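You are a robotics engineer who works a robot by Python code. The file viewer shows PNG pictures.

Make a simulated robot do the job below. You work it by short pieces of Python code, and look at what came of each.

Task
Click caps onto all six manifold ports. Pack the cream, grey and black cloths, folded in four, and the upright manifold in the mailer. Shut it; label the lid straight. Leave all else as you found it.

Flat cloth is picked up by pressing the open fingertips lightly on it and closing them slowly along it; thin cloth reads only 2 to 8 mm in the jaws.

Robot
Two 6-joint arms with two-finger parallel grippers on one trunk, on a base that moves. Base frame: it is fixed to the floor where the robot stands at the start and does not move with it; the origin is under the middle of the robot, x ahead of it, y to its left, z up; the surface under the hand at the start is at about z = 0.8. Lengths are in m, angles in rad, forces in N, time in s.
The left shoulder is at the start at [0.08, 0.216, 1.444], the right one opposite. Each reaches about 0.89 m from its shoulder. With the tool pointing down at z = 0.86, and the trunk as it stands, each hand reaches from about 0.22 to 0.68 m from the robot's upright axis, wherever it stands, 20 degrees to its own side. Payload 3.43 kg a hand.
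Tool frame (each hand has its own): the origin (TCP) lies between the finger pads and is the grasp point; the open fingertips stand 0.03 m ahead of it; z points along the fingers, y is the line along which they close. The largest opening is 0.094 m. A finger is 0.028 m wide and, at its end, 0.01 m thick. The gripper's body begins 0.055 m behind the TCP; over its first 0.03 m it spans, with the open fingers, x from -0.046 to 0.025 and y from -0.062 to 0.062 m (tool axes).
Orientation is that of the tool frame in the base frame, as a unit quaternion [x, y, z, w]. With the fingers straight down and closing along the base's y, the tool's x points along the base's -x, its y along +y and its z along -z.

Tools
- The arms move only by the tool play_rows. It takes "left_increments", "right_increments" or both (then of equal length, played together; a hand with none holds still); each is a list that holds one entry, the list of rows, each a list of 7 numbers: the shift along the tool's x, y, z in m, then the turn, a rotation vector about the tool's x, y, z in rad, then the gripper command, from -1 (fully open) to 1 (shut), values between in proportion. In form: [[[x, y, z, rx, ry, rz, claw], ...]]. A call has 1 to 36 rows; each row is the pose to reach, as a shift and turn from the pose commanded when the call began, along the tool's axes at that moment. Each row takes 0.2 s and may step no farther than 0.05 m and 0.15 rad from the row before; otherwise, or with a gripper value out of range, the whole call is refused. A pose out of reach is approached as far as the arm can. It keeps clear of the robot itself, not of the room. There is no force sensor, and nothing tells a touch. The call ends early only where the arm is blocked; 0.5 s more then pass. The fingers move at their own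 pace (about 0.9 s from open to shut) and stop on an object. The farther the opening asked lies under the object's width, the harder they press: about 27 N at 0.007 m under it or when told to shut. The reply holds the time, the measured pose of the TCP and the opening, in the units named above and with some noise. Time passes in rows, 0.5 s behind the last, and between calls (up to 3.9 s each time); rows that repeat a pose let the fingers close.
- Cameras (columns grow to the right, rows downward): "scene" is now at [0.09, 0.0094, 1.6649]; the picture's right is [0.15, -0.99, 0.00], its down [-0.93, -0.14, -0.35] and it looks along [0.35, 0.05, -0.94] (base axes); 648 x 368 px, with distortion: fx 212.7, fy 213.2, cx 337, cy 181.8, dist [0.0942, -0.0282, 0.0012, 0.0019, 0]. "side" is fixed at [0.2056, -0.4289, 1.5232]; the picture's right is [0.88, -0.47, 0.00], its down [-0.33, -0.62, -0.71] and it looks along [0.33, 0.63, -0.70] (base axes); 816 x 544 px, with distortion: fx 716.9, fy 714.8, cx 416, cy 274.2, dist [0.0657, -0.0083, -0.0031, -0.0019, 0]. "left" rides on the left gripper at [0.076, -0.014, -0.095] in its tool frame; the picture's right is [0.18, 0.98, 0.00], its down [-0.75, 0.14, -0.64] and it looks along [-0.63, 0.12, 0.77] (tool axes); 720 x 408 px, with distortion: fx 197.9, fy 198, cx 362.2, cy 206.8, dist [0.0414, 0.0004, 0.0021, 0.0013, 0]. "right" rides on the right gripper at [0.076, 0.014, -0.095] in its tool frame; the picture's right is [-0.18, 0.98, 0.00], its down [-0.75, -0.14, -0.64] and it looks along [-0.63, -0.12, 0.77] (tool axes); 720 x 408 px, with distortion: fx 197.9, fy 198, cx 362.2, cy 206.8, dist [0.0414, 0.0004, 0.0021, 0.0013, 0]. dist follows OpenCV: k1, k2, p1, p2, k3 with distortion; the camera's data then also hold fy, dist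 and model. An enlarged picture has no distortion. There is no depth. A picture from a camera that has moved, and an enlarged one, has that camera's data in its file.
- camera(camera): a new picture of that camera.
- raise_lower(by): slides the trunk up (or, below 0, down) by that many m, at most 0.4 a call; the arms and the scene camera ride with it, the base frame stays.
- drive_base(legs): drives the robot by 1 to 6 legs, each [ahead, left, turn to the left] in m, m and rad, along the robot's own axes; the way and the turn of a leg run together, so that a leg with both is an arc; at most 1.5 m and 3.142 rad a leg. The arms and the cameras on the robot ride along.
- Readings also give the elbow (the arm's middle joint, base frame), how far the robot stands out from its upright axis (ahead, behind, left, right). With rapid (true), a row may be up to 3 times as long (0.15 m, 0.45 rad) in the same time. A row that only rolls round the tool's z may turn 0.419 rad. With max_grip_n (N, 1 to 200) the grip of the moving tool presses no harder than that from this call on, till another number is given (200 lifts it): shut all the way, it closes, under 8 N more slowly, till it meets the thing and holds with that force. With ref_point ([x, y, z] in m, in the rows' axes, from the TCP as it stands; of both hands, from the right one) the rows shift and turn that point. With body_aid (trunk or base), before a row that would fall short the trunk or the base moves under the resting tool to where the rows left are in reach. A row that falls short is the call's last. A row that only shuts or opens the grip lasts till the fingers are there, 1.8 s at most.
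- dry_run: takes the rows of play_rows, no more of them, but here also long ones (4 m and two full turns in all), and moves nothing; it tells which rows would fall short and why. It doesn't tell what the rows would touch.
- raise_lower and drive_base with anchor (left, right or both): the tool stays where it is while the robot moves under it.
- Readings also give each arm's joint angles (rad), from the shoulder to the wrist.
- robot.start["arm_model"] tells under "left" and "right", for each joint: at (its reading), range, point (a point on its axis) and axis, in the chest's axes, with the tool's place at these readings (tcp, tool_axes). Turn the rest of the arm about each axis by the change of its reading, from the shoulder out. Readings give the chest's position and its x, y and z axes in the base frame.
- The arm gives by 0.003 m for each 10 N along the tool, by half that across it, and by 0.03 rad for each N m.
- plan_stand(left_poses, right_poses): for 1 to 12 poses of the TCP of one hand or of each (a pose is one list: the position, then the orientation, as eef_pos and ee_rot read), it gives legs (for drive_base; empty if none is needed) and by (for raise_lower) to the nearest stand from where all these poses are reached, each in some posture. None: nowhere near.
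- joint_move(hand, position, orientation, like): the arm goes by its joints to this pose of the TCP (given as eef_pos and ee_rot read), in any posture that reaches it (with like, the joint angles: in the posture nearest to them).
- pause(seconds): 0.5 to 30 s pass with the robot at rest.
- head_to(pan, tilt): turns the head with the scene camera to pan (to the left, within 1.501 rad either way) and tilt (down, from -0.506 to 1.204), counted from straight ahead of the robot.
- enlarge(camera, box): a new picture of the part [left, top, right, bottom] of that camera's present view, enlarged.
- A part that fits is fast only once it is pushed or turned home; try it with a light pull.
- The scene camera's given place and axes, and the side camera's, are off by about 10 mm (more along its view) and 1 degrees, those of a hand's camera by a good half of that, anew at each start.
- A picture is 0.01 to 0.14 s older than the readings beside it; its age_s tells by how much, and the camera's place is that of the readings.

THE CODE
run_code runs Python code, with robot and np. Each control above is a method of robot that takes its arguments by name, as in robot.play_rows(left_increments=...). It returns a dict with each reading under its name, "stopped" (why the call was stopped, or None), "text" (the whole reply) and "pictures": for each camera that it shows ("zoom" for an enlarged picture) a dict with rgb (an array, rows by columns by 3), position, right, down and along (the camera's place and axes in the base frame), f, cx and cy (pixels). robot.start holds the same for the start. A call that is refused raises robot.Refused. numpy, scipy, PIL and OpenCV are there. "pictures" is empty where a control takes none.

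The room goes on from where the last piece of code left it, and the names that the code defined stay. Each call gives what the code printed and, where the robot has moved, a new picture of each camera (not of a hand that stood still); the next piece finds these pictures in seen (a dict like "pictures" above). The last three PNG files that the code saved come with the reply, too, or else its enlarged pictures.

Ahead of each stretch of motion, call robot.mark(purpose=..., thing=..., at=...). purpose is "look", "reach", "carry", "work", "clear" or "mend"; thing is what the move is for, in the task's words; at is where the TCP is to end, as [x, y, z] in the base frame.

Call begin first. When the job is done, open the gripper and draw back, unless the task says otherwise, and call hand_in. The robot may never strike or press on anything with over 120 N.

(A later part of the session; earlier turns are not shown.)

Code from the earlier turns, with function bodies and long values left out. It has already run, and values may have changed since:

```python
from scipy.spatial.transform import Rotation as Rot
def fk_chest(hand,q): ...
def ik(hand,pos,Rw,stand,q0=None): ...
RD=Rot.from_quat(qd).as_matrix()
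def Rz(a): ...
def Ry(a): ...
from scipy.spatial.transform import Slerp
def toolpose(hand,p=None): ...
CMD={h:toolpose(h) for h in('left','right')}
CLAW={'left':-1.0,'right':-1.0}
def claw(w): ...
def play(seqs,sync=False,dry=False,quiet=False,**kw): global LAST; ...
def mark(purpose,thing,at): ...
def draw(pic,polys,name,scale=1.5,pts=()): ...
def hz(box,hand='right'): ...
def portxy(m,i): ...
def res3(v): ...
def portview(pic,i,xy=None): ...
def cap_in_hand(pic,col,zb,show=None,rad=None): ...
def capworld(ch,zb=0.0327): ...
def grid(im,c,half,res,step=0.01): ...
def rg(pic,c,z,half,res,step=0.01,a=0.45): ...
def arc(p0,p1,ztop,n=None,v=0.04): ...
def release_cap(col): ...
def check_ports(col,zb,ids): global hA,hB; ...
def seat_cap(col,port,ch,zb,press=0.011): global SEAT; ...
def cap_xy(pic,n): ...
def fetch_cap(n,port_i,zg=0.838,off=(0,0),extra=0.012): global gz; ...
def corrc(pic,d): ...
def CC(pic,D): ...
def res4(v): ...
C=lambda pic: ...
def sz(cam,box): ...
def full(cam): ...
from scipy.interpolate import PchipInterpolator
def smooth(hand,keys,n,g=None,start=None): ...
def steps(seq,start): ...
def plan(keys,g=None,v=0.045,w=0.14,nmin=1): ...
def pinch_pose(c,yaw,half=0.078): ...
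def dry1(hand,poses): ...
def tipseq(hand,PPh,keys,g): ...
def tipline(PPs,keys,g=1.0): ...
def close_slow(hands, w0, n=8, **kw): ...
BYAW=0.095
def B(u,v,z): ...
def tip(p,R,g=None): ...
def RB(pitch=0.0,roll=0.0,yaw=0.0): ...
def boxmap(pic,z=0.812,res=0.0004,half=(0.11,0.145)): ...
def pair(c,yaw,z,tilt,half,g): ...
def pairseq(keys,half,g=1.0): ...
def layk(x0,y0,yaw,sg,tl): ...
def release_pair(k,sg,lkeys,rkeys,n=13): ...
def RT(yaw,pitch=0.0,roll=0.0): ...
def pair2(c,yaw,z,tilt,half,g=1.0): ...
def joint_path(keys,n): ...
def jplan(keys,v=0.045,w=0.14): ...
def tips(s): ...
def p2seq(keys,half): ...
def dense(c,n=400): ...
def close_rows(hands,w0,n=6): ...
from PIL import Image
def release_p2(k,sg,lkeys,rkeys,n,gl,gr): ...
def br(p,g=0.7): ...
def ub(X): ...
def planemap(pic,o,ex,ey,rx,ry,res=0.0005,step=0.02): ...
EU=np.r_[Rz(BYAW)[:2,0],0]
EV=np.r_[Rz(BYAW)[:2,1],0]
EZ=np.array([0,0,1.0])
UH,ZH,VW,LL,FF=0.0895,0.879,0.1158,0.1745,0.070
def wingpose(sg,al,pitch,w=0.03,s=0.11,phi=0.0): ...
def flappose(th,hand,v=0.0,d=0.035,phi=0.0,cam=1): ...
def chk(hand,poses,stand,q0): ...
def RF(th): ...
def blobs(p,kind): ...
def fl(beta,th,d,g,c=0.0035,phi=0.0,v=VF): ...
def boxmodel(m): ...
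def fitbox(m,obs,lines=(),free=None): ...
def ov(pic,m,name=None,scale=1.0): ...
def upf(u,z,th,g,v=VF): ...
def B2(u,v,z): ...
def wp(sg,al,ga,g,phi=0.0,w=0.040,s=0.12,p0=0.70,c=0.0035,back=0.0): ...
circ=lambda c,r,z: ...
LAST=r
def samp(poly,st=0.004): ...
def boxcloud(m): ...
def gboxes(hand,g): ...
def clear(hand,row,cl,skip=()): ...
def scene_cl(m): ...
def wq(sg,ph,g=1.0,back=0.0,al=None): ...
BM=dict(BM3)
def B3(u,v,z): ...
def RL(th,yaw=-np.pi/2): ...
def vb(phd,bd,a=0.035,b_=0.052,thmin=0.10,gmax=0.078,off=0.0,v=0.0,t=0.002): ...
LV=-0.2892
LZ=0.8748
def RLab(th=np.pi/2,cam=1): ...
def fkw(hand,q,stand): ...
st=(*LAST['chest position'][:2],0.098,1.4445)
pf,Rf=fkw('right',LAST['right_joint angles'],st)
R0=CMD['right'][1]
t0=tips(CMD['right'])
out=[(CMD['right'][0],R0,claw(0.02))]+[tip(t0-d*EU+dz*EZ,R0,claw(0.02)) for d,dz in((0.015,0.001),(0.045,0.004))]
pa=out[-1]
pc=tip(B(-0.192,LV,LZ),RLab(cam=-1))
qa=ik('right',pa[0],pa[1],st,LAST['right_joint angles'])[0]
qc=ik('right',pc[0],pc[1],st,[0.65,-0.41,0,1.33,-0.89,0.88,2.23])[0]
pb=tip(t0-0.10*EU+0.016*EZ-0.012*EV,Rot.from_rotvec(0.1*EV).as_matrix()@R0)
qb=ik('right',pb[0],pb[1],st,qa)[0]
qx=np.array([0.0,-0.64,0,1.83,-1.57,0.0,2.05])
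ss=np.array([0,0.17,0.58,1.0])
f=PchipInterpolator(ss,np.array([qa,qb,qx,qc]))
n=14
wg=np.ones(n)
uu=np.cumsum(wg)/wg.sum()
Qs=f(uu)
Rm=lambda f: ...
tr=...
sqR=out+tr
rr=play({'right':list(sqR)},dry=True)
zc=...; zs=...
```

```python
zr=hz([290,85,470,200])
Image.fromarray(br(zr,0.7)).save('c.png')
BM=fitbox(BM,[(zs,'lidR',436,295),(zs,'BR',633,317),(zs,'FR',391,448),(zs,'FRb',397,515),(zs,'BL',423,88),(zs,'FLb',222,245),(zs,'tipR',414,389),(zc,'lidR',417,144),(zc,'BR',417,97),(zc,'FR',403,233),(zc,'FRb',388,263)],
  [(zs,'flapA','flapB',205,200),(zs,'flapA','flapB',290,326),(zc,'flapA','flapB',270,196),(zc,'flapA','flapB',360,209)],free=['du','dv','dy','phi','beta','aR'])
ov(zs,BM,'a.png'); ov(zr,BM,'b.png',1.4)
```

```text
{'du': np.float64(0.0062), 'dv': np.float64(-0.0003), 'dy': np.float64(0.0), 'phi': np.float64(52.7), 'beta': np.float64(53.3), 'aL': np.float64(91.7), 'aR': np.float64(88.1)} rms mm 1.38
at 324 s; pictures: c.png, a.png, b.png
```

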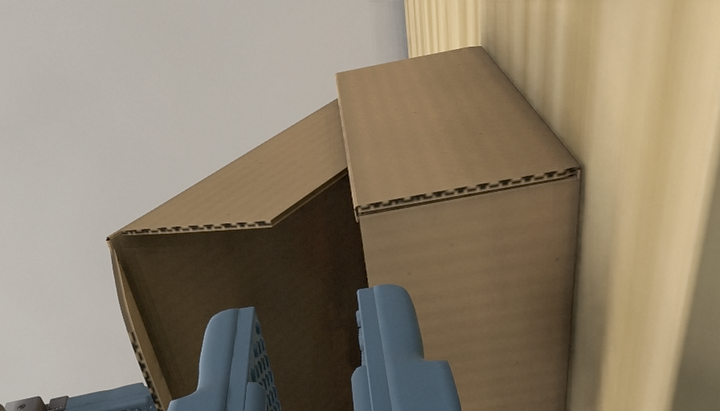

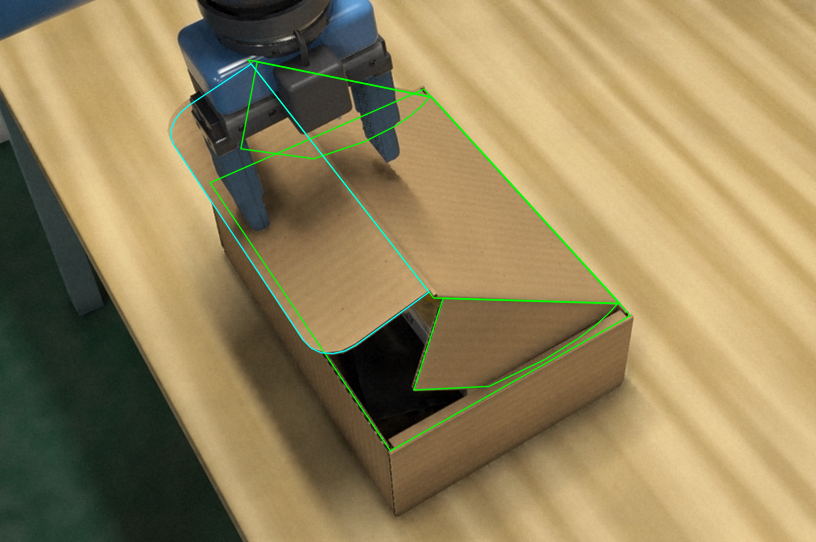

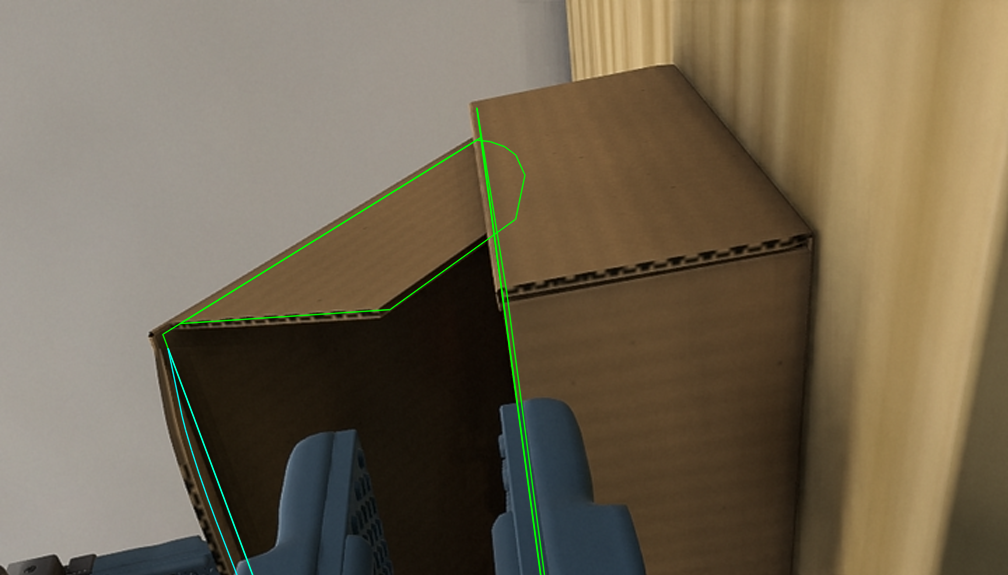

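```python
DU,DV,DY=0.0062,-0.0005,0.0
tk=[(53,60),(53.5,69),(54.5,78),(56,87),(58,95),(60,102),(62,107),(64,110.5)]
sq=[vb(*k,t=0.0035) for k in tk]
print(steps(sq,CMD['left']),[round((1-s_[2])/2*0.094,4) for s_ in sq])
# keep each change of the opening at 3 mm or more
ws=[0.078,0.0745,0.071,0.0675,0.064,0.0605,0.0573,0.0573]
sq=[(p,R,claw(w)) for (p,R,_),w in zip(sq,ws)]
mark('work','mailer front flap',sq[-1][0])
r=play({'left':sq})
zc=sz('scene',[305,100,425,200]); zs=sz('side',[220,200,540,520]); zr=hz([290,85,470,200])
```

```text
(np.float64(0.00935850756233079), 0.12784509949086498) [0.078, 0.0763, 0.0728, 0.0689, 0.0652, 0.0616, 0.059, 0.0571]
left at [0.3371 0.0533 0.9458] err mm [-1.1  1.   0.4] rot err [-0.0026  0.0006  0.0015] w 0.0573 q [-0.602, 0.052, 0.0, 1.667, -0.447, -1.1, -0.892]
t 326.4 stopped None chest [-0.1902, -0.0006, 1.4445] base [-0.1885, -0.0004, 0.103]
at 326 s; pictures: scene, left, side, 770_zoom.png, 771_zoom.png, 772_zoom.png
```

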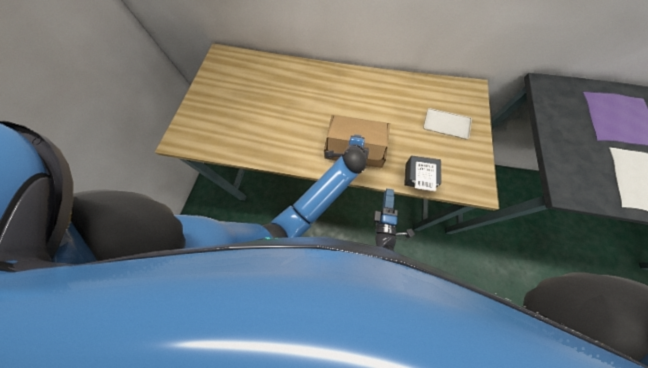

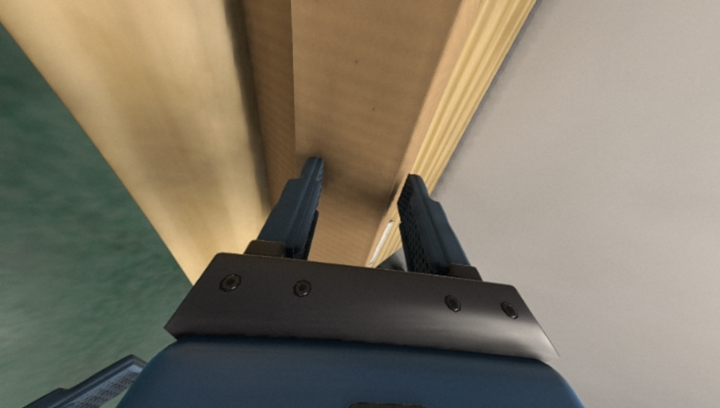

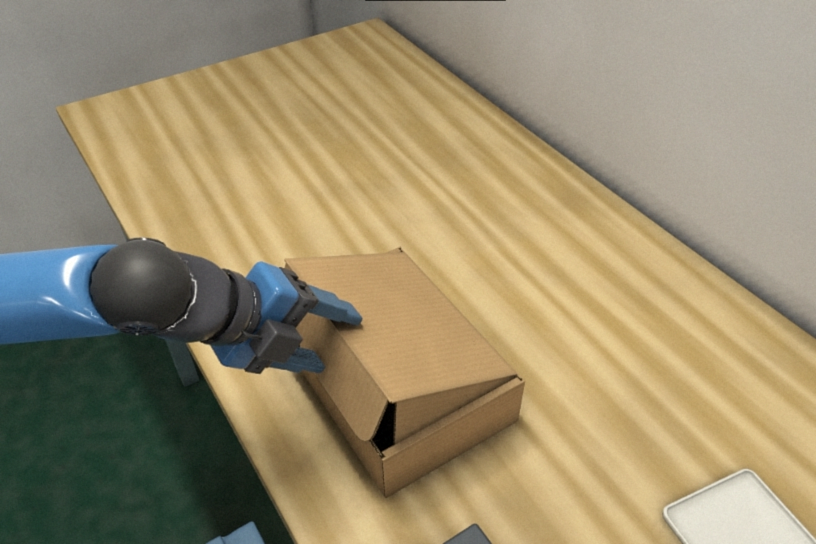

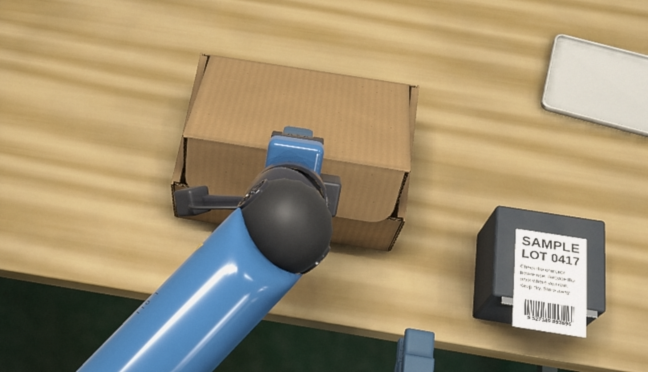

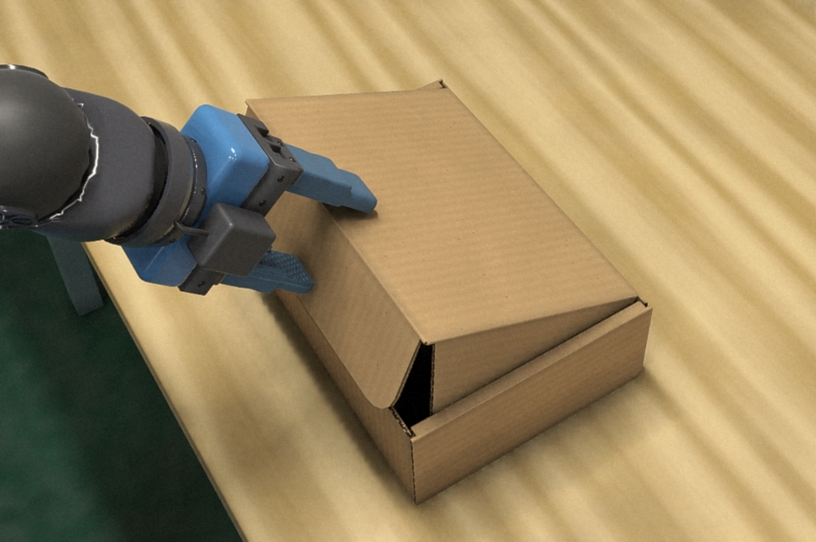

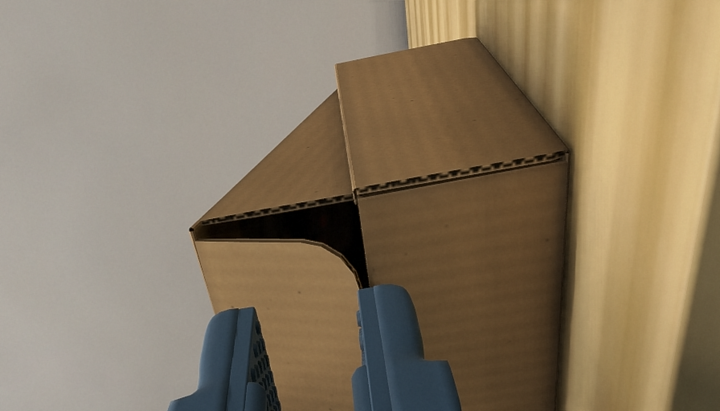

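```python
BM=fitbox(dict(BM,phi=1.15,beta=1.6,du=0.02),[(zs,'lidR',426,344),(zs,'lidL',247,101),(zs,'BR',651,308),(zs,'FR',412,437),(zs,'FRb',416,503),(zs,'BL',441,81),(zs,'BRb',644,369),(zc,'lidR',410,170),(zc,'lidL',182,136),(zc,'BR',418,86),(zc,'BL',202,54),(zc,'FR',405,221),(zc,'FRb',390,251),(zc,'FL',172,184)],
  [(zs,'flapA','flapB',320,329),(zs,'flapA','flapB',360,389),(zc,'flapA','flapB',340,218),(zc,'flapA','flapB',365,222)],free=['du','dv','dy','phi','beta'])
ov(zs,BM,'a.png'); zl=hz([230,0,450,220],'left'); ov(zl,BM,'b.png',1.4); z2=hz([350,120,400,180]); Image.fromarray(br(z2,0.7)).save('c.png')
pts,_=boxmodel(BM); print(ub(pts['flapB'])-[BM['du'],BM['dv'],0])
```

```text
{'du': np.float64(0.0218), 'dv': np.float64(-0.0008), 'dy': np.float64(-0.1), 'phi': np.float64(66.5), 'beta': np.float64(87.5), 'aL': np.float64(91.7), 'aR': np.float64(88.1)} rms mm 1.22
[-0.1014 -0.0889  0.8857]
at 326 s; pictures: a.png, b.png, c.png
```

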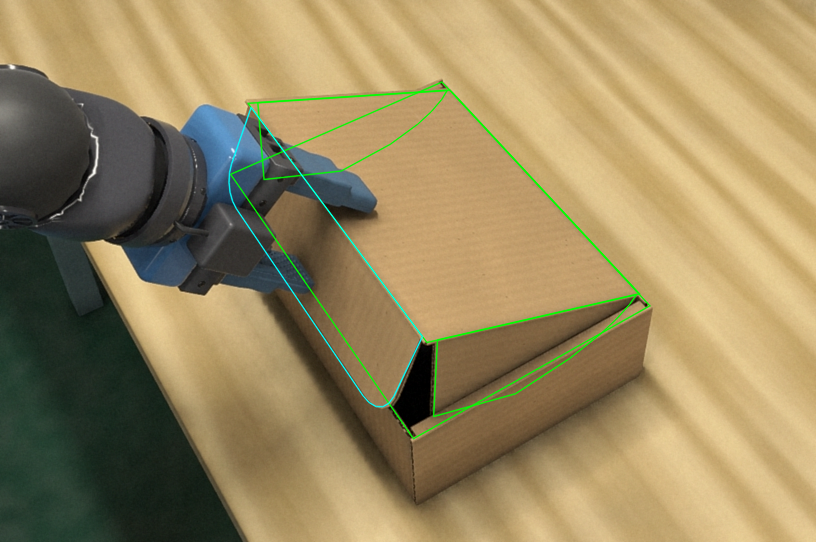

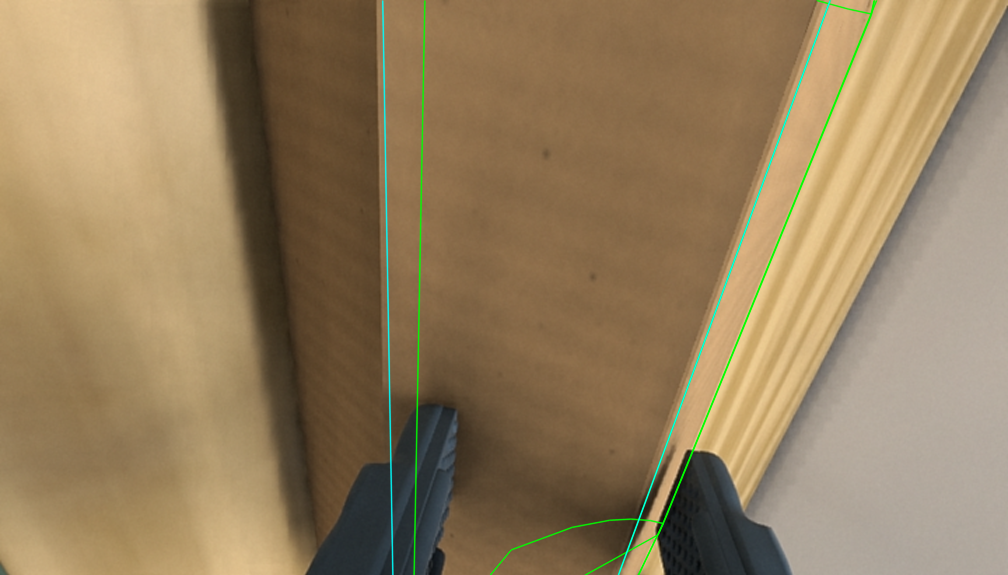

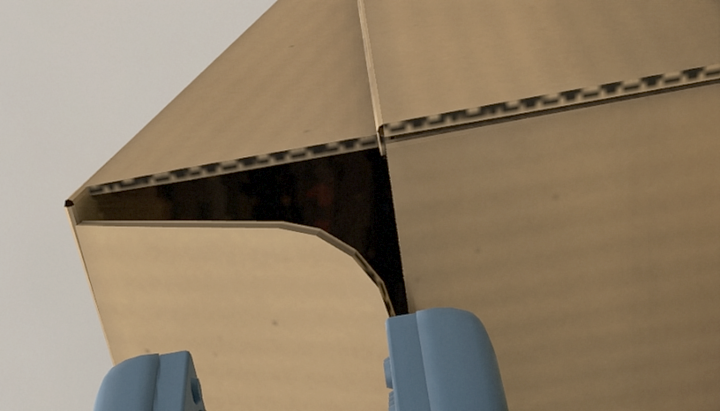

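```python
DU,DV,DY=BM['du'],BM['dv'],BM['dy']
def hook(gap,du,pt=0.68,v=-0.085,up=0.0,g=0.09):
    t=np.array([np.sin(pt),-np.cos(pt)]); n=np.array([np.cos(pt),np.sin(pt)])
    P=np.array([UH+0.002+du,0.881+up])+t*0.013+n*(g/2+0.011)+[gap,0]
    return tip(B(P[0],v,P[1]),RF(pt),claw(g))
h0=hook(0.006,DU); print(ub(tips(h0)))
keys=[tip(B(-0.13,-0.175,0.96),RF(1.35)),tip(B(0.02,-0.185,0.99),RF(1.0)),hook(0.004,DU,0.75,-0.15,0.035)[:2],hook(0.008,DU,0.69,-0.095,0.012)[:2],h0[:2]]
sqH=plan({'right':keys},g={'right':claw(0.09)},v=0.04); print(len(sqH['right']))
print([clear('right',r_,scene_cl(BM)) for r_ in sqH['right']])
m2=dict(BM,du=0.006,phi=np.radians(63),beta=np.radians(110)); print([(k,clear('right',hook(0.0,0.006),{k:c})) for k,c in boxcloud(m2).items()],clear('right',hook(0.0,0.006),{'lid':boxcloud(m2)['lid']},skip=(('lid','f'),)))
rr=play({'right':sqH['right']+[hook(0.0,0.006)]},dry=True)
for r_ in (h0,hook(0,0.006)):
    q,e,pts=ik('right',r_[0],r_[1],st,[-0.3,0.8,0,0.6,-0.3,-0.8,-1.3]); print(np.round(q,2),e,ub(pts[3]),ub(pts[5]))
q,e,pts=ik('left',*CMD['left'],st,LAST['left_joint angles']); print('left',ub(pts[3]),ub(pts[5]))
```

```text
[ 0.171  -0.085   0.9061]
17
[(86.7, ('label', 'f+')), (78.8, ('disp', 'f+')), (75.5, ('disp', 'f+')), (78.9, ('disp', 'f+')), (71.0, ('flap', 'f+')), (56.9, ('lid', 'f+')), (51.9, ('lid', 'f+')), (55.2, ('lid', 'f+u')), (59.8, ('wR', 'f+u')), (56.4, ('lid', 'hous')), (61.3, ('wR', 'hous')), (59.6, ('walls', 'f+')), (45.6, ('walls', 'f+')), (33.4, ('walls', 'f+')), (23.3, ('lid', 'f+')), (16.1, ('lid', 'f+')), (5.3, ('lid', 'f+u'))]
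[('lid', (2.1, ('lid', 'f+u'))), ('wL', (164.3, ('wL', 'blk'))), ('wR', (17.8, ('wR', 'f+u'))), ('flap', (75.1, ('flap', 'hous'))), ('walls', (3.3, ('walls', 'f+')))] (26.6, ('lid', 'hous'))
dry 18 every row is in reach
[-0.24  0.67  0.    0.72 -0.23 -0.74 -1.21] 3.5428758137595845e-08 [-0.2737 -0.1581  1.1824] [ 0.0232 -0.085   1.0888]
[-0.25  0.57  0.    0.9  -0.22 -0.81 -1.22] 2.1911050225843911e-10 [-0.3009 -0.1626  1.1585] [ 0.0014 -0.085   1.0888]
left [-0.4737  0.1806  1.0849] [-0.2104 -0.0005  1.0944]
at 326 s; pictures: scene, side
```

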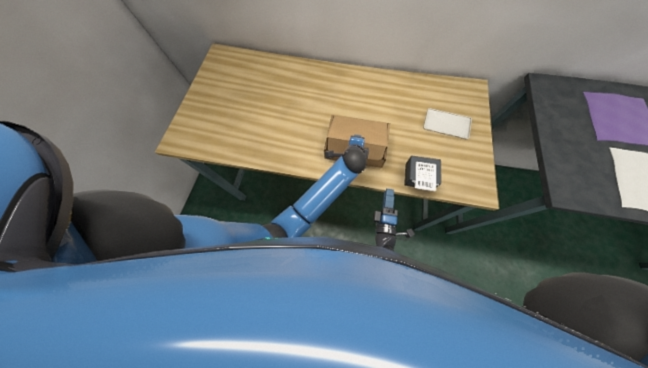

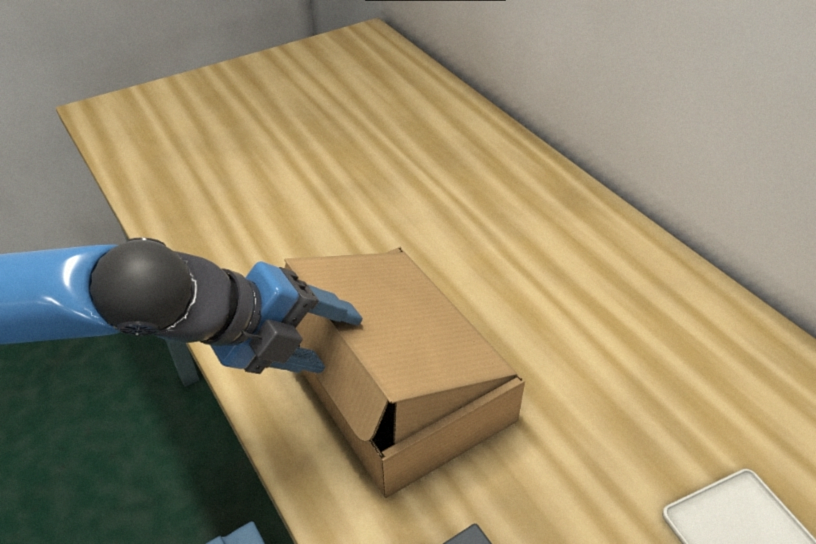

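```python
h0=hook(0.005,DU,up=0.002)
keys=[tip(B(-0.13,-0.17,0.955),RF(1.35)),tip(B(0.02,-0.175,0.98),RF(1.0)),hook(0.002,DU,0.75,-0.135,0.033)[:2],hook(0.007,DU,0.69,-0.093,0.012)[:2],h0[:2]]
sqH=plan({'right':keys},g={'right':claw(0.09)},v=0.04)
cl_=[clear('right',r_,scene_cl(BM)) for r_ in sqH['right']]; print(cl_)
rr=play({'right':list(sqH['right'])},dry=True)
if 'every row is in reach' in rr['text'] and min(c[0] for c in cl_)>4:
    mark('reach','mailer (hold it from behind)',h0[0]); play(sqH)
    zs=sz('side',[330,280,600,520]); zr=full('right')
```

```text
[(87.2, ('label', 'f+')), (79.3, ('disp', 'f+')), (76.3, ('disp', 'f+')), (76.0, ('flap', 'f+')), (61.9, ('flap', 'f+')), (47.6, ('lid', 'f+')), (44.4, ('wR', 'f+')), (45.2, ('lid', 'f+u')), (46.7, ('lid', 'hous')), (43.4, ('lid', 'hous')), (47.6, ('wR', 'f+')), (42.9, ('walls', 'f+')), (33.2, ('walls', 'f+')), (24.1, ('lid', 'f+')), (16.4, ('lid', 'f+')), (7.0, ('lid', 'f+u'))]
dry 16 every row is in reach
right at [ 0.5663 -0.0098  0.9316] err mm [0.4 1.1 0.2] rot err [-0.001  -0.0026 -0.0003] w 0.0899 q [-0.241, 0.658, 0.0, 0.74, -0.227, -0.745, -1.211]
t 330.4 stopped None chest [-0.1897, -0.0007, 1.4445] base [-0.1885, -0.0004, 0.103]
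at 330 s; pictures: scene, right, side, 781_zoom.png
```

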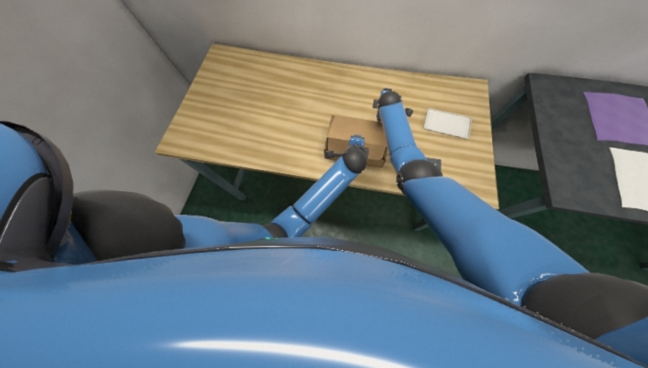

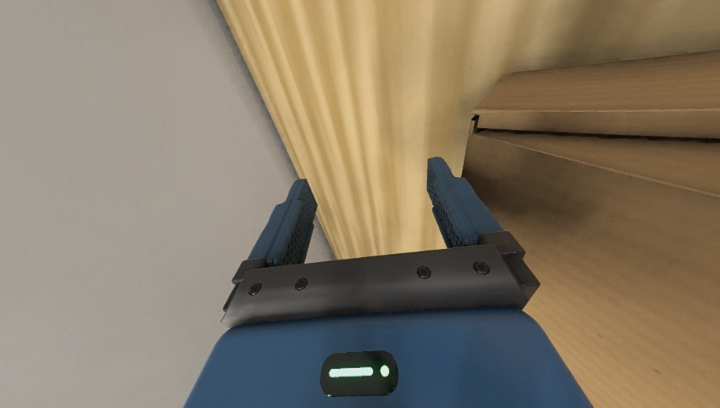

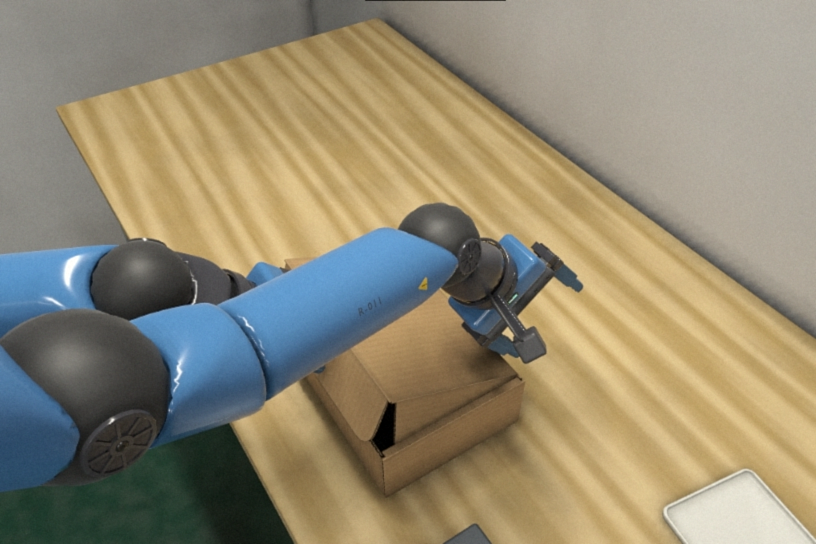

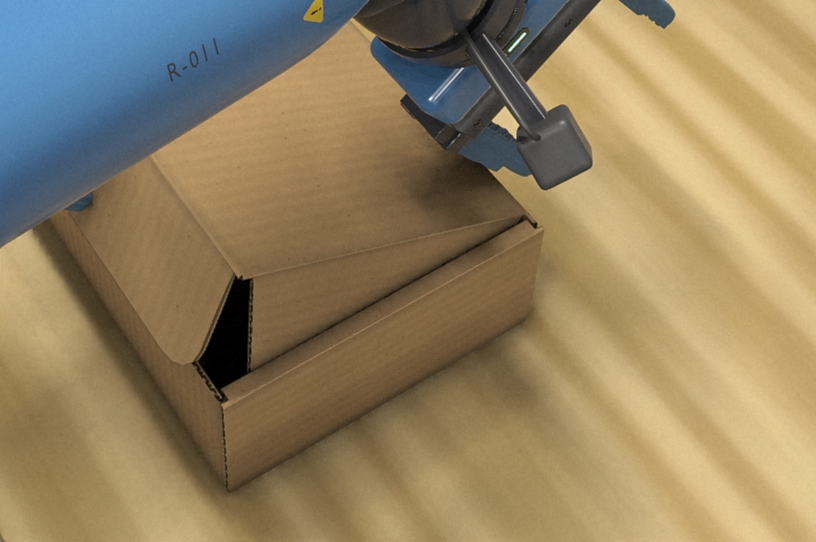

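```python
zr=hz([410,100,530,220]); ov(zr,BM,'a.png',1.4)
p,R=toolpose('right')
fb=np.array([[0.014,0.045,0.03],[0.014,0.056,0.03],[0.014,0.056,0.005],[0.014,0.062,0.005],[0.014,0.062,-0.05],[0.014,0.045,-0.05]])@R.T+p
E=np.array([B(UH+0.002+DU,v,0.881) for v in (-0.116,-0.099,-0.07)])
draw(C(zr),[(fb,(255,255,0)),(E,(255,0,0))],'b.png',1.4,pts=[(E[1],(255,0,0))])
```

```text
at 330 s; pictures: a.png, b.png
```

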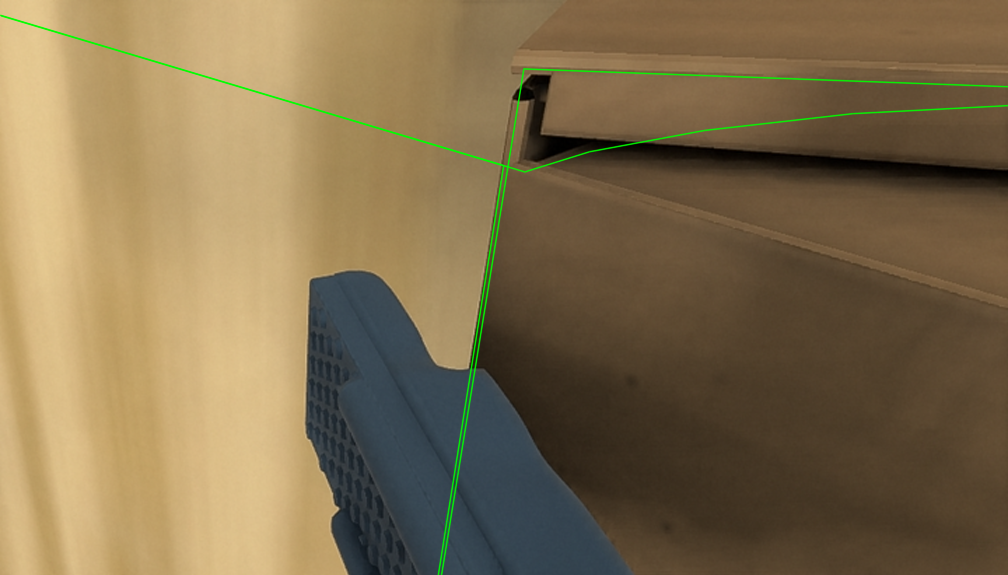

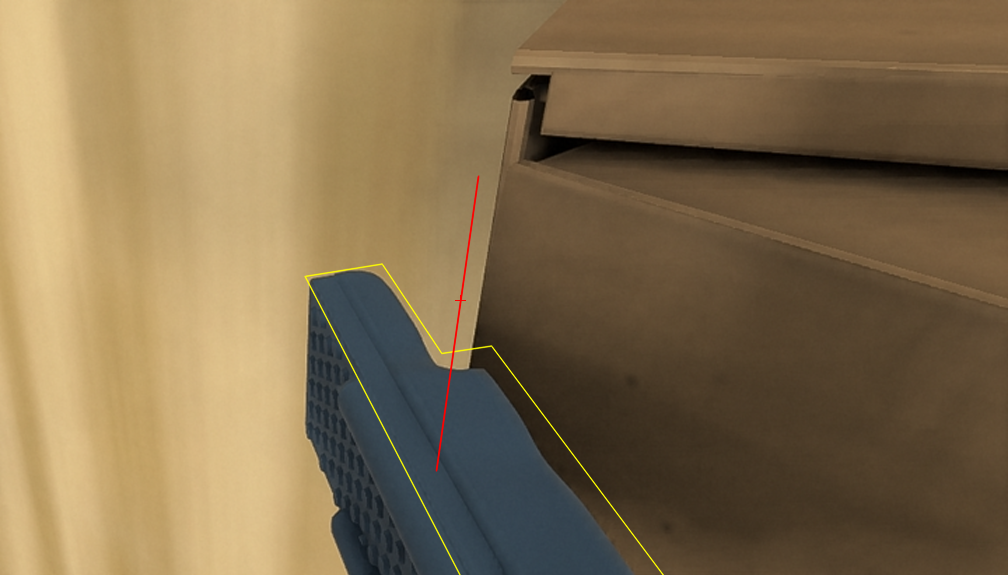

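```python
pl,Rl_,gl=CMD['left'][0],CMD['left'][1],CLAW['left']
dus=[DU,0.0175,0.013,0.009,0.0058]
sq={'right':[hook(-0.003,d,up=0.0005) for d in dus],'left':[(pl+[0,0,dz],Rl_,gl) for dz in (0.001,0.0025,0.0035,0.004,0.004)]}
mark('work','mailer front flap',sq['right'][-1][0])
r=play(sq)
zc=sz('scene',[305,100,425,200]); zs=sz('side',[300,300,560,520]); zl=hz([230,0,450,220],'left')
```

```text
right at [ 0.5469 -0.011   0.9339] err mm [4.9 2.1 3.9] rot err [ 0.0031 -0.0152 -0.0014] w 0.0882 q [-0.251, 0.559, 0.0, 0.92, -0.223, -0.81, -1.216]
left at [0.3374 0.0545 0.9483] err mm [-0.8  2.1 -1.1] rot err [-0.0001  0.0036  0.0017] w 0.0578 q [-0.6, 0.052, 0.0, 1.677, -0.445, -1.112, -0.901]
t 331.6 stopped None chest [-0.1891, -0.0003, 1.4445] base [-0.1888, -0.0026, 0.098]
at 332 s; pictures: scene, right, left, side, 789_zoom.png, 790_zoom.png, 791_zoom.png
```

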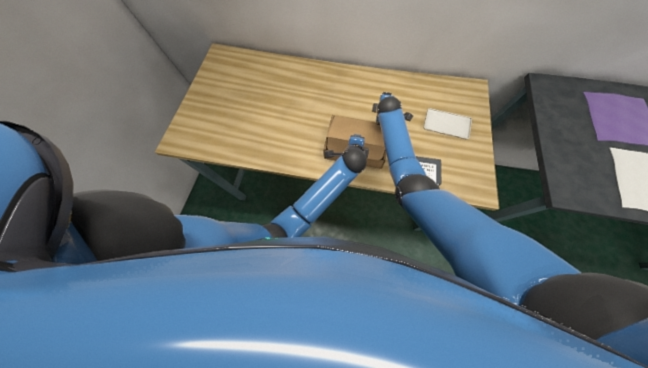

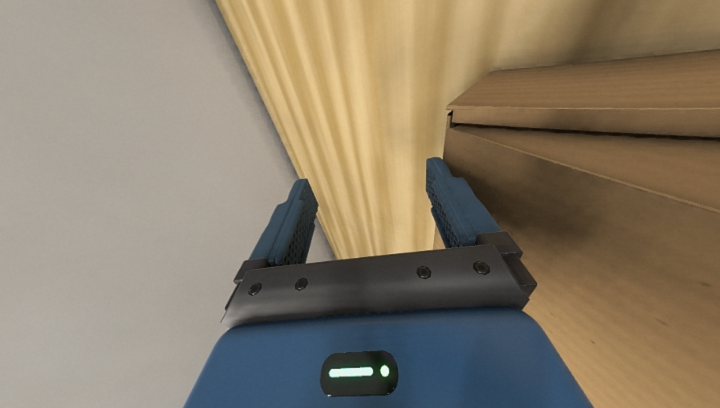

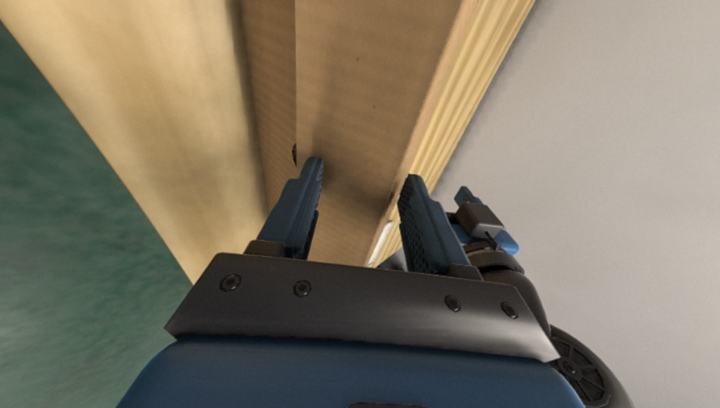

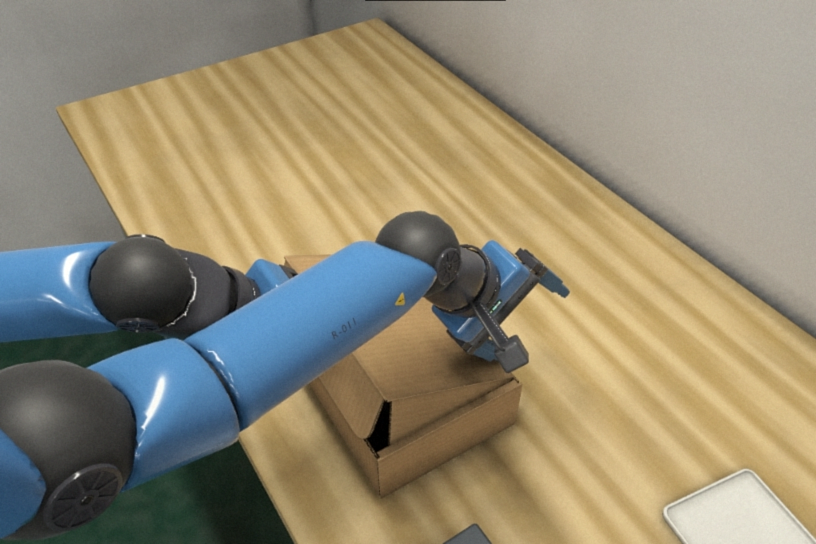

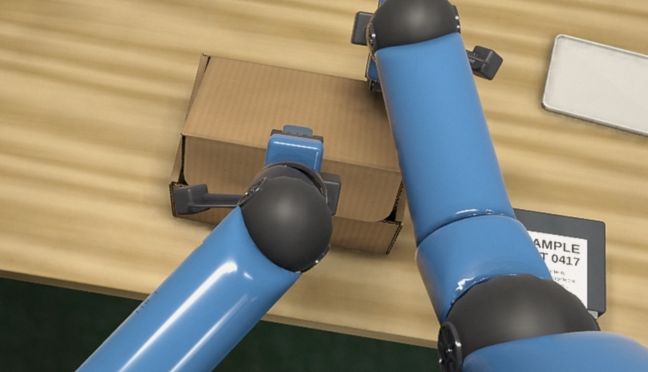

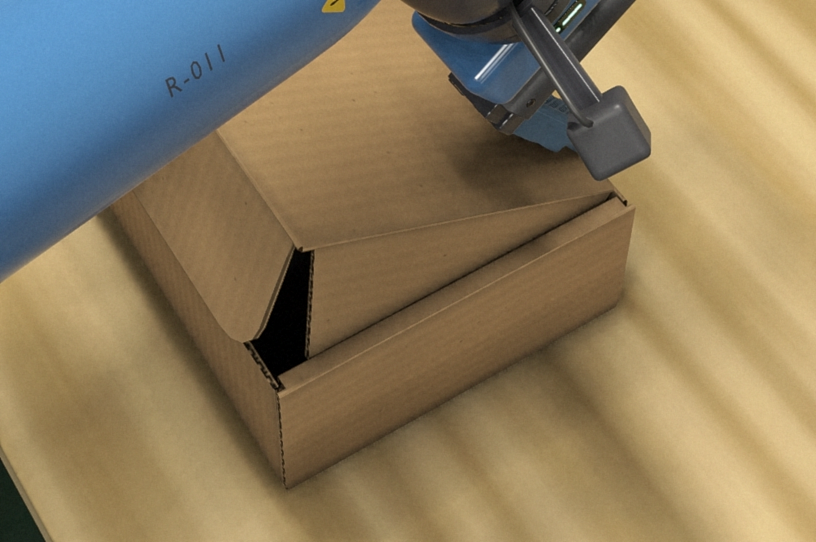

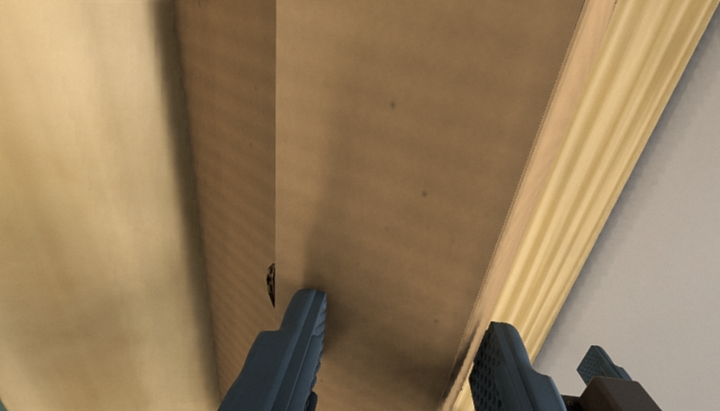

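```python
BM=fitbox(BM,[(zs,'lidR',301,251),(zs,'BR',635,208),(zs,'FR',279,392),(zs,'FRb',286,488),(zs,'BRb',621,299),(zc,'lidL',181,134),(zc,'BL',201,54),(zc,'FR',403,224),(zc,'FRb',388,254),(zc,'FL',170,185)],
  [(zs,'flapA','flapB',160,231),(zs,'flapA','flapB',210,309),(zc,'flapA','flapB',340,218),(zc,'flapA','flapB',365,222),(zl,'flapA','flapB',276,60),(zl,'flapA','flapB',275,250)],free=['du','dv','dy','phi','beta'])
ov(zs,BM,'a.png'); ov(zl,BM,'b.png',1.3)
DU,DV,DY=BM['du'],BM['dv'],BM['dy']
pts,_=boxmodel(BM); loc=lambda X: np.round(Rz(-BYAW-DY)@(X-B(DU,DV,0)),4)
print('flap edge',loc(pts['flapB']),'crease',loc(pts['lidR']))
p,R=toolpose('left'); tB=p+R@[0,-0.0289,0.03]; tA=p+R@[0,0.0289,0.03]; print(loc(tB),loc(tA))
for k in [(64,110.5),(65.3,94)]:
    r_=vb(*k,t=0.0035); g=(1-r_[2])/2*0.094; print(k,loc(r_[0]+r_[1]@[0,-g/2,0.03]),loc(r_[0]+r_[1]@[0,g/2,0.03]),g)
```

```text
{'du': np.float64(0.0194), 'dv': np.float64(0.0001), 'dy': np.float64(-0.9), 'phi': np.float64(66.1), 'beta': np.float64(90.9), 'aL': np.float64(91.7), 'aR': np.float64(88.1)} rms mm 1.25
flap edge [-0.0974 -0.089   0.8854] crease [-0.07   -0.1158  0.9498]
[-0.09    0.0002  0.9067] [-0.0479  0.0009  0.9463]
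(64, 110.5) [-0.0758 -0.      0.9041] [-0.0343  0.      0.9433] 0.05707677790755765
(65.3, 94) [-0.0907 -0.      0.9045] [-0.0358  0.      0.9405] 0.06564154154029556
at 332 s; pictures: a.png, b.png
```

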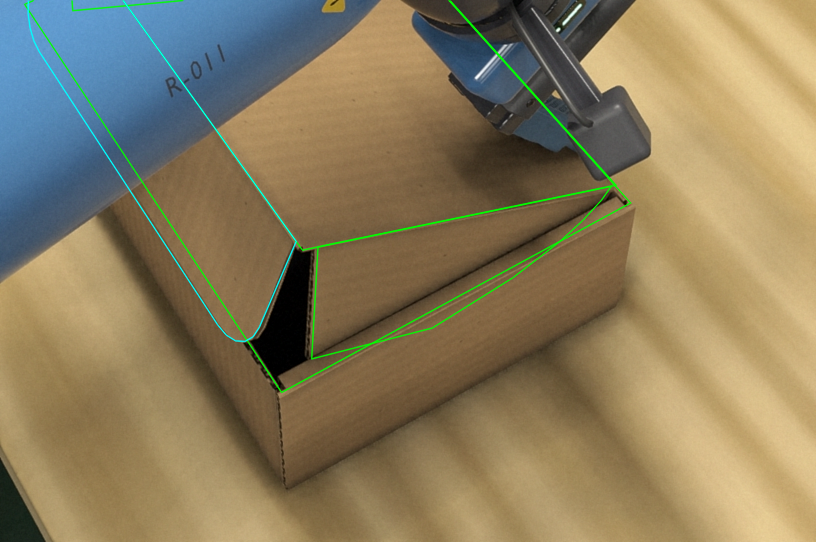

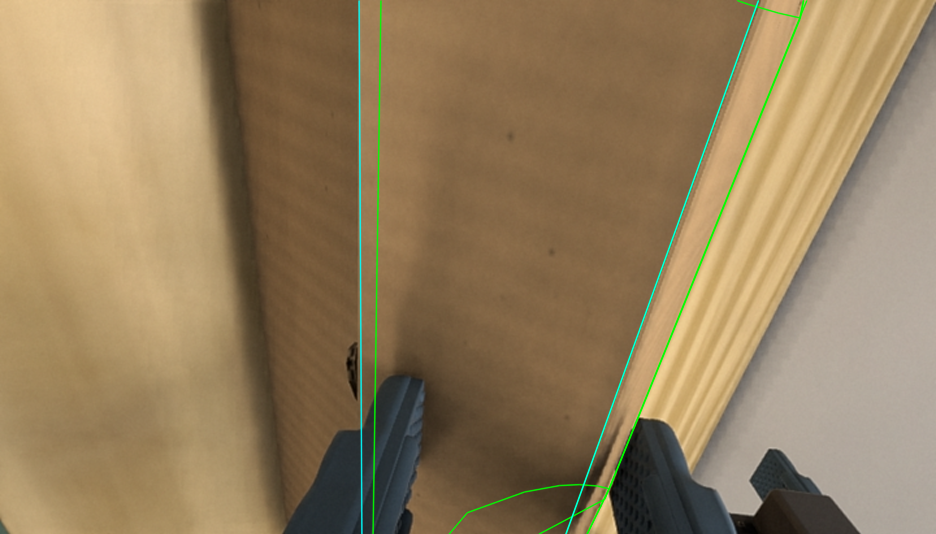

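```python
pl,Rl_,gl=CMD['left'][0],CMD['left'][1],CLAW['left']; pr,Rr_,gr=CMD['right'][0],CMD['right'][1],CLAW['right']
sq={'left':[(pl+du*EU+dz*EZ,Rl_,gl) for du,dz in ((0.003,0.0008),(0.007,0.0014),(0.011,0.0016),(0.0148,0.0014))],'right':[(pr+d*EU,Rr_,gr) for d in (0.001,0.002,0.0025,0.0025)]}
mark('work','mailer front flap',sq['left'][-1][0])
r=play(sq)
zc=sz('scene',[305,100,425,200]); zs=sz('side',[300,300,560,520]); zl=hz([230,0,450,220],'left')
```

```text
left at [0.3512 0.0553 0.9498] err mm [-1.8  1.6 -1.1] rot err [0.0015 0.0055 0.0009] w 0.0578 q [-0.579, 0.087, 0.0, 1.641, -0.433, -1.103, -0.922]
right at [ 0.5471 -0.0111  0.9337] err mm [2.6 1.8 3.8] rot err [ 0.0025 -0.0111 -0.0011] w 0.0884 q [-0.25, 0.565, 0.0, 0.909, -0.22, -0.812, -1.218]
t 332.7 stopped None chest [-0.1902, -0.0004, 1.4445] base [-0.189, -0.0027, 0.098]
at 333 s; pictures: scene, left, side, 797_zoom.png, 798_zoom.png, 799_zoom.png
```

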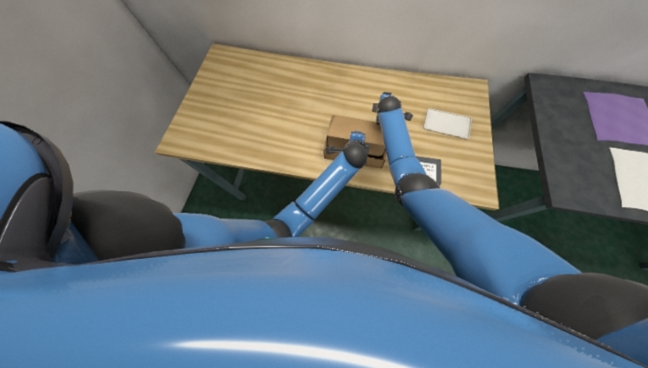

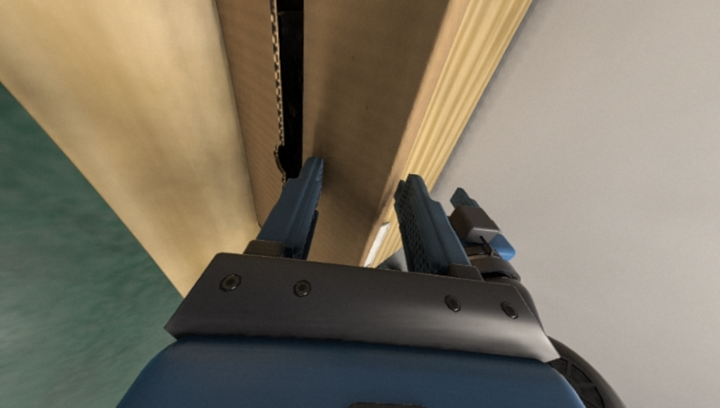

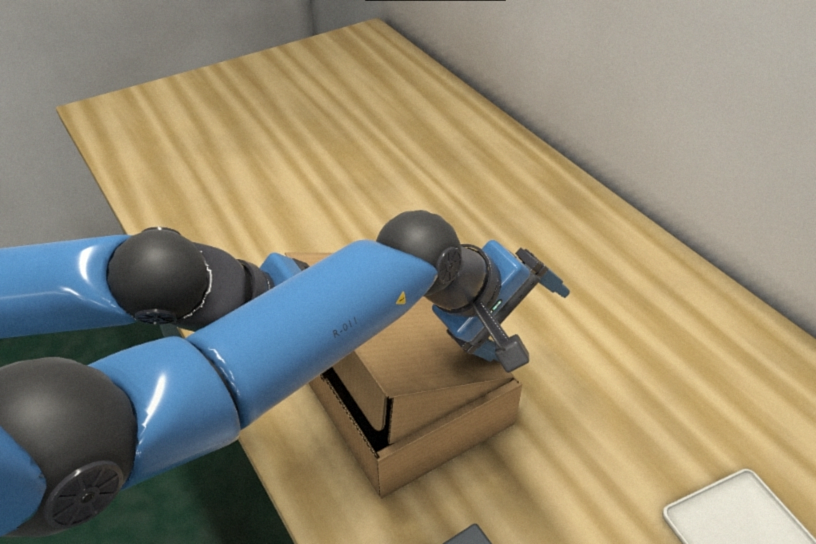

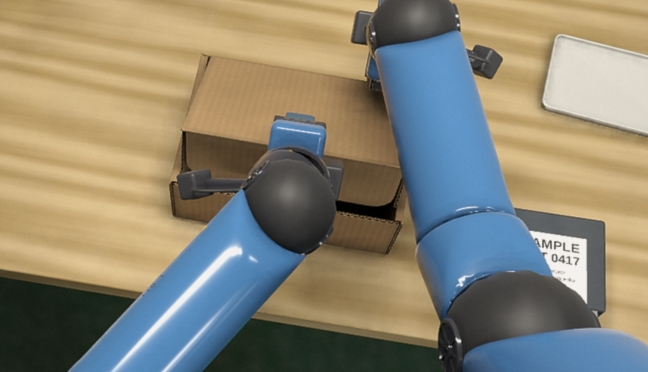

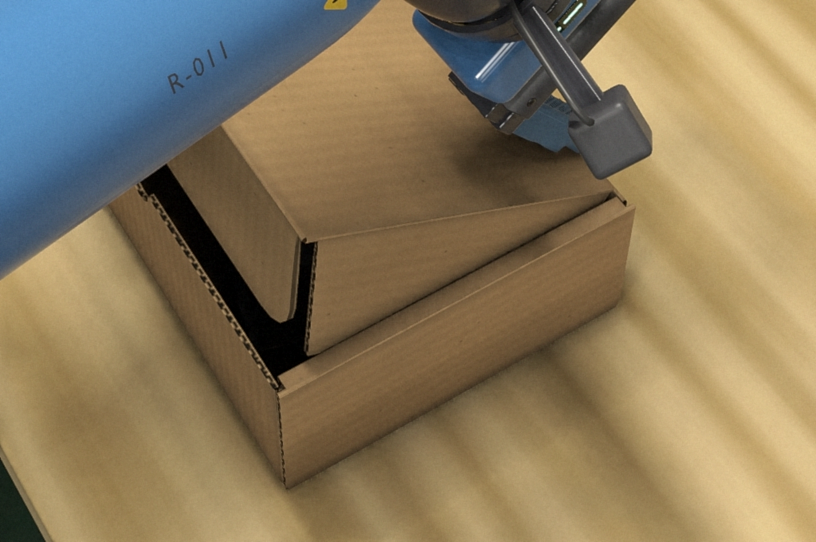

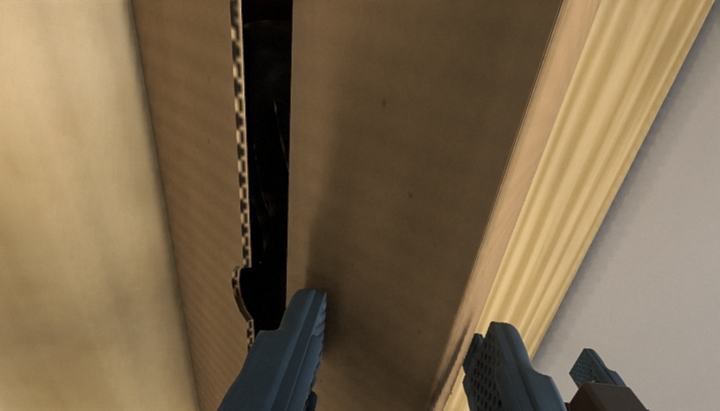

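```python
def apose(phd,th,a=0.036,g=0.0573,t=0.003):
    ph=np.radians(phd); A=np.array([UH-(LL-a)*np.sin(ph),ZH+(LL-a)*np.cos(ph)])+t*np.array([np.cos(ph),np.sin(ph)])
    P=A-np.array([np.cos(th),np.sin(th)])*g/2
    return tip(B3(P[0],0,P[1]),RL(th),claw(g))
rows=[(65.0,0.80),(67.2,0.82),(69.5,0.82),(70.8,0.72),(72.3,0.58),(75,0.46),(79,0.40),(83,0.38),(86.5,0.38),(89,0.38),(90,0.38)]
sq=[apose(p_,t_) for p_,t_ in rows]
for (p_,t_),r_ in zip(rows,sq):
    print(p_,'B',loc(r_[0]+r_[1]@[0,-0.0289,0.03]),'A',loc(r_[0]+r_[1]@[0,0.0289,0.03]),clear('left',r_,{'w':boxcloud(BM)['walls']}))
p,R=toolpose('left'); print('now',loc(p+R@[0,-0.0289,0.03]),loc(p+R@[0,0.0289,0.03]),steps(sq,CMD['left']))
rr=play({'left':list(sq)},dry=True)
```

```text
65.0 B [-0.0749 -0.      0.899 ] A [-0.0346  0.      0.9404] (13.9, ('w', 'f-'))
67.2 B [-0.0763 -0.      0.8934] A [-0.0368  0.      0.9356] (8.4, ('w', 'f-'))
69.5 B [-0.0784 -0.      0.8882] A [-0.039   0.      0.9305] (3.2, ('w', 'f-'))
70.8 B [-0.0836 -0.      0.8894] A [-0.0401 -0.      0.9275] (4.3, ('w', 'f-'))
72.3 B [-0.0897 -0.      0.8924] A [-0.0413  0.      0.9241] (11.6, ('w', 'f-'))
75 B [-0.0951 -0.      0.8922] A [-0.0433  0.      0.9179] (14.5, ('w', 'f-'))
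79 B [-0.0989  0.      0.886 ] A [-0.0457  0.      0.9085] (12.0, ('w', 'f-'))
83 B [-0.101  -0.      0.8775] A [-0.0474  0.      0.8989] (11.9, ('w', 'f-'))
86.5 B [-0.102  -0.      0.8691] A [-0.0483  0.      0.8905] (13.1, ('w', 'f-'))
89 B [-0.1024 -0.      0.8631] A [-0.0487  0.      0.8845] (13.2, ('w', 'f-'))
90 B [-0.1024 -0.      0.8607] A [-0.0488  0.      0.8821] (13.6, ('w', 'f-'))
now [-0.0763  0.      0.9081] [-0.0341  0.0007  0.9476] (np.float64(0.010653966418974776), 0.14000000000000004)
dry 11 every row is in reach
at 333 s; pictures: scene, side
```

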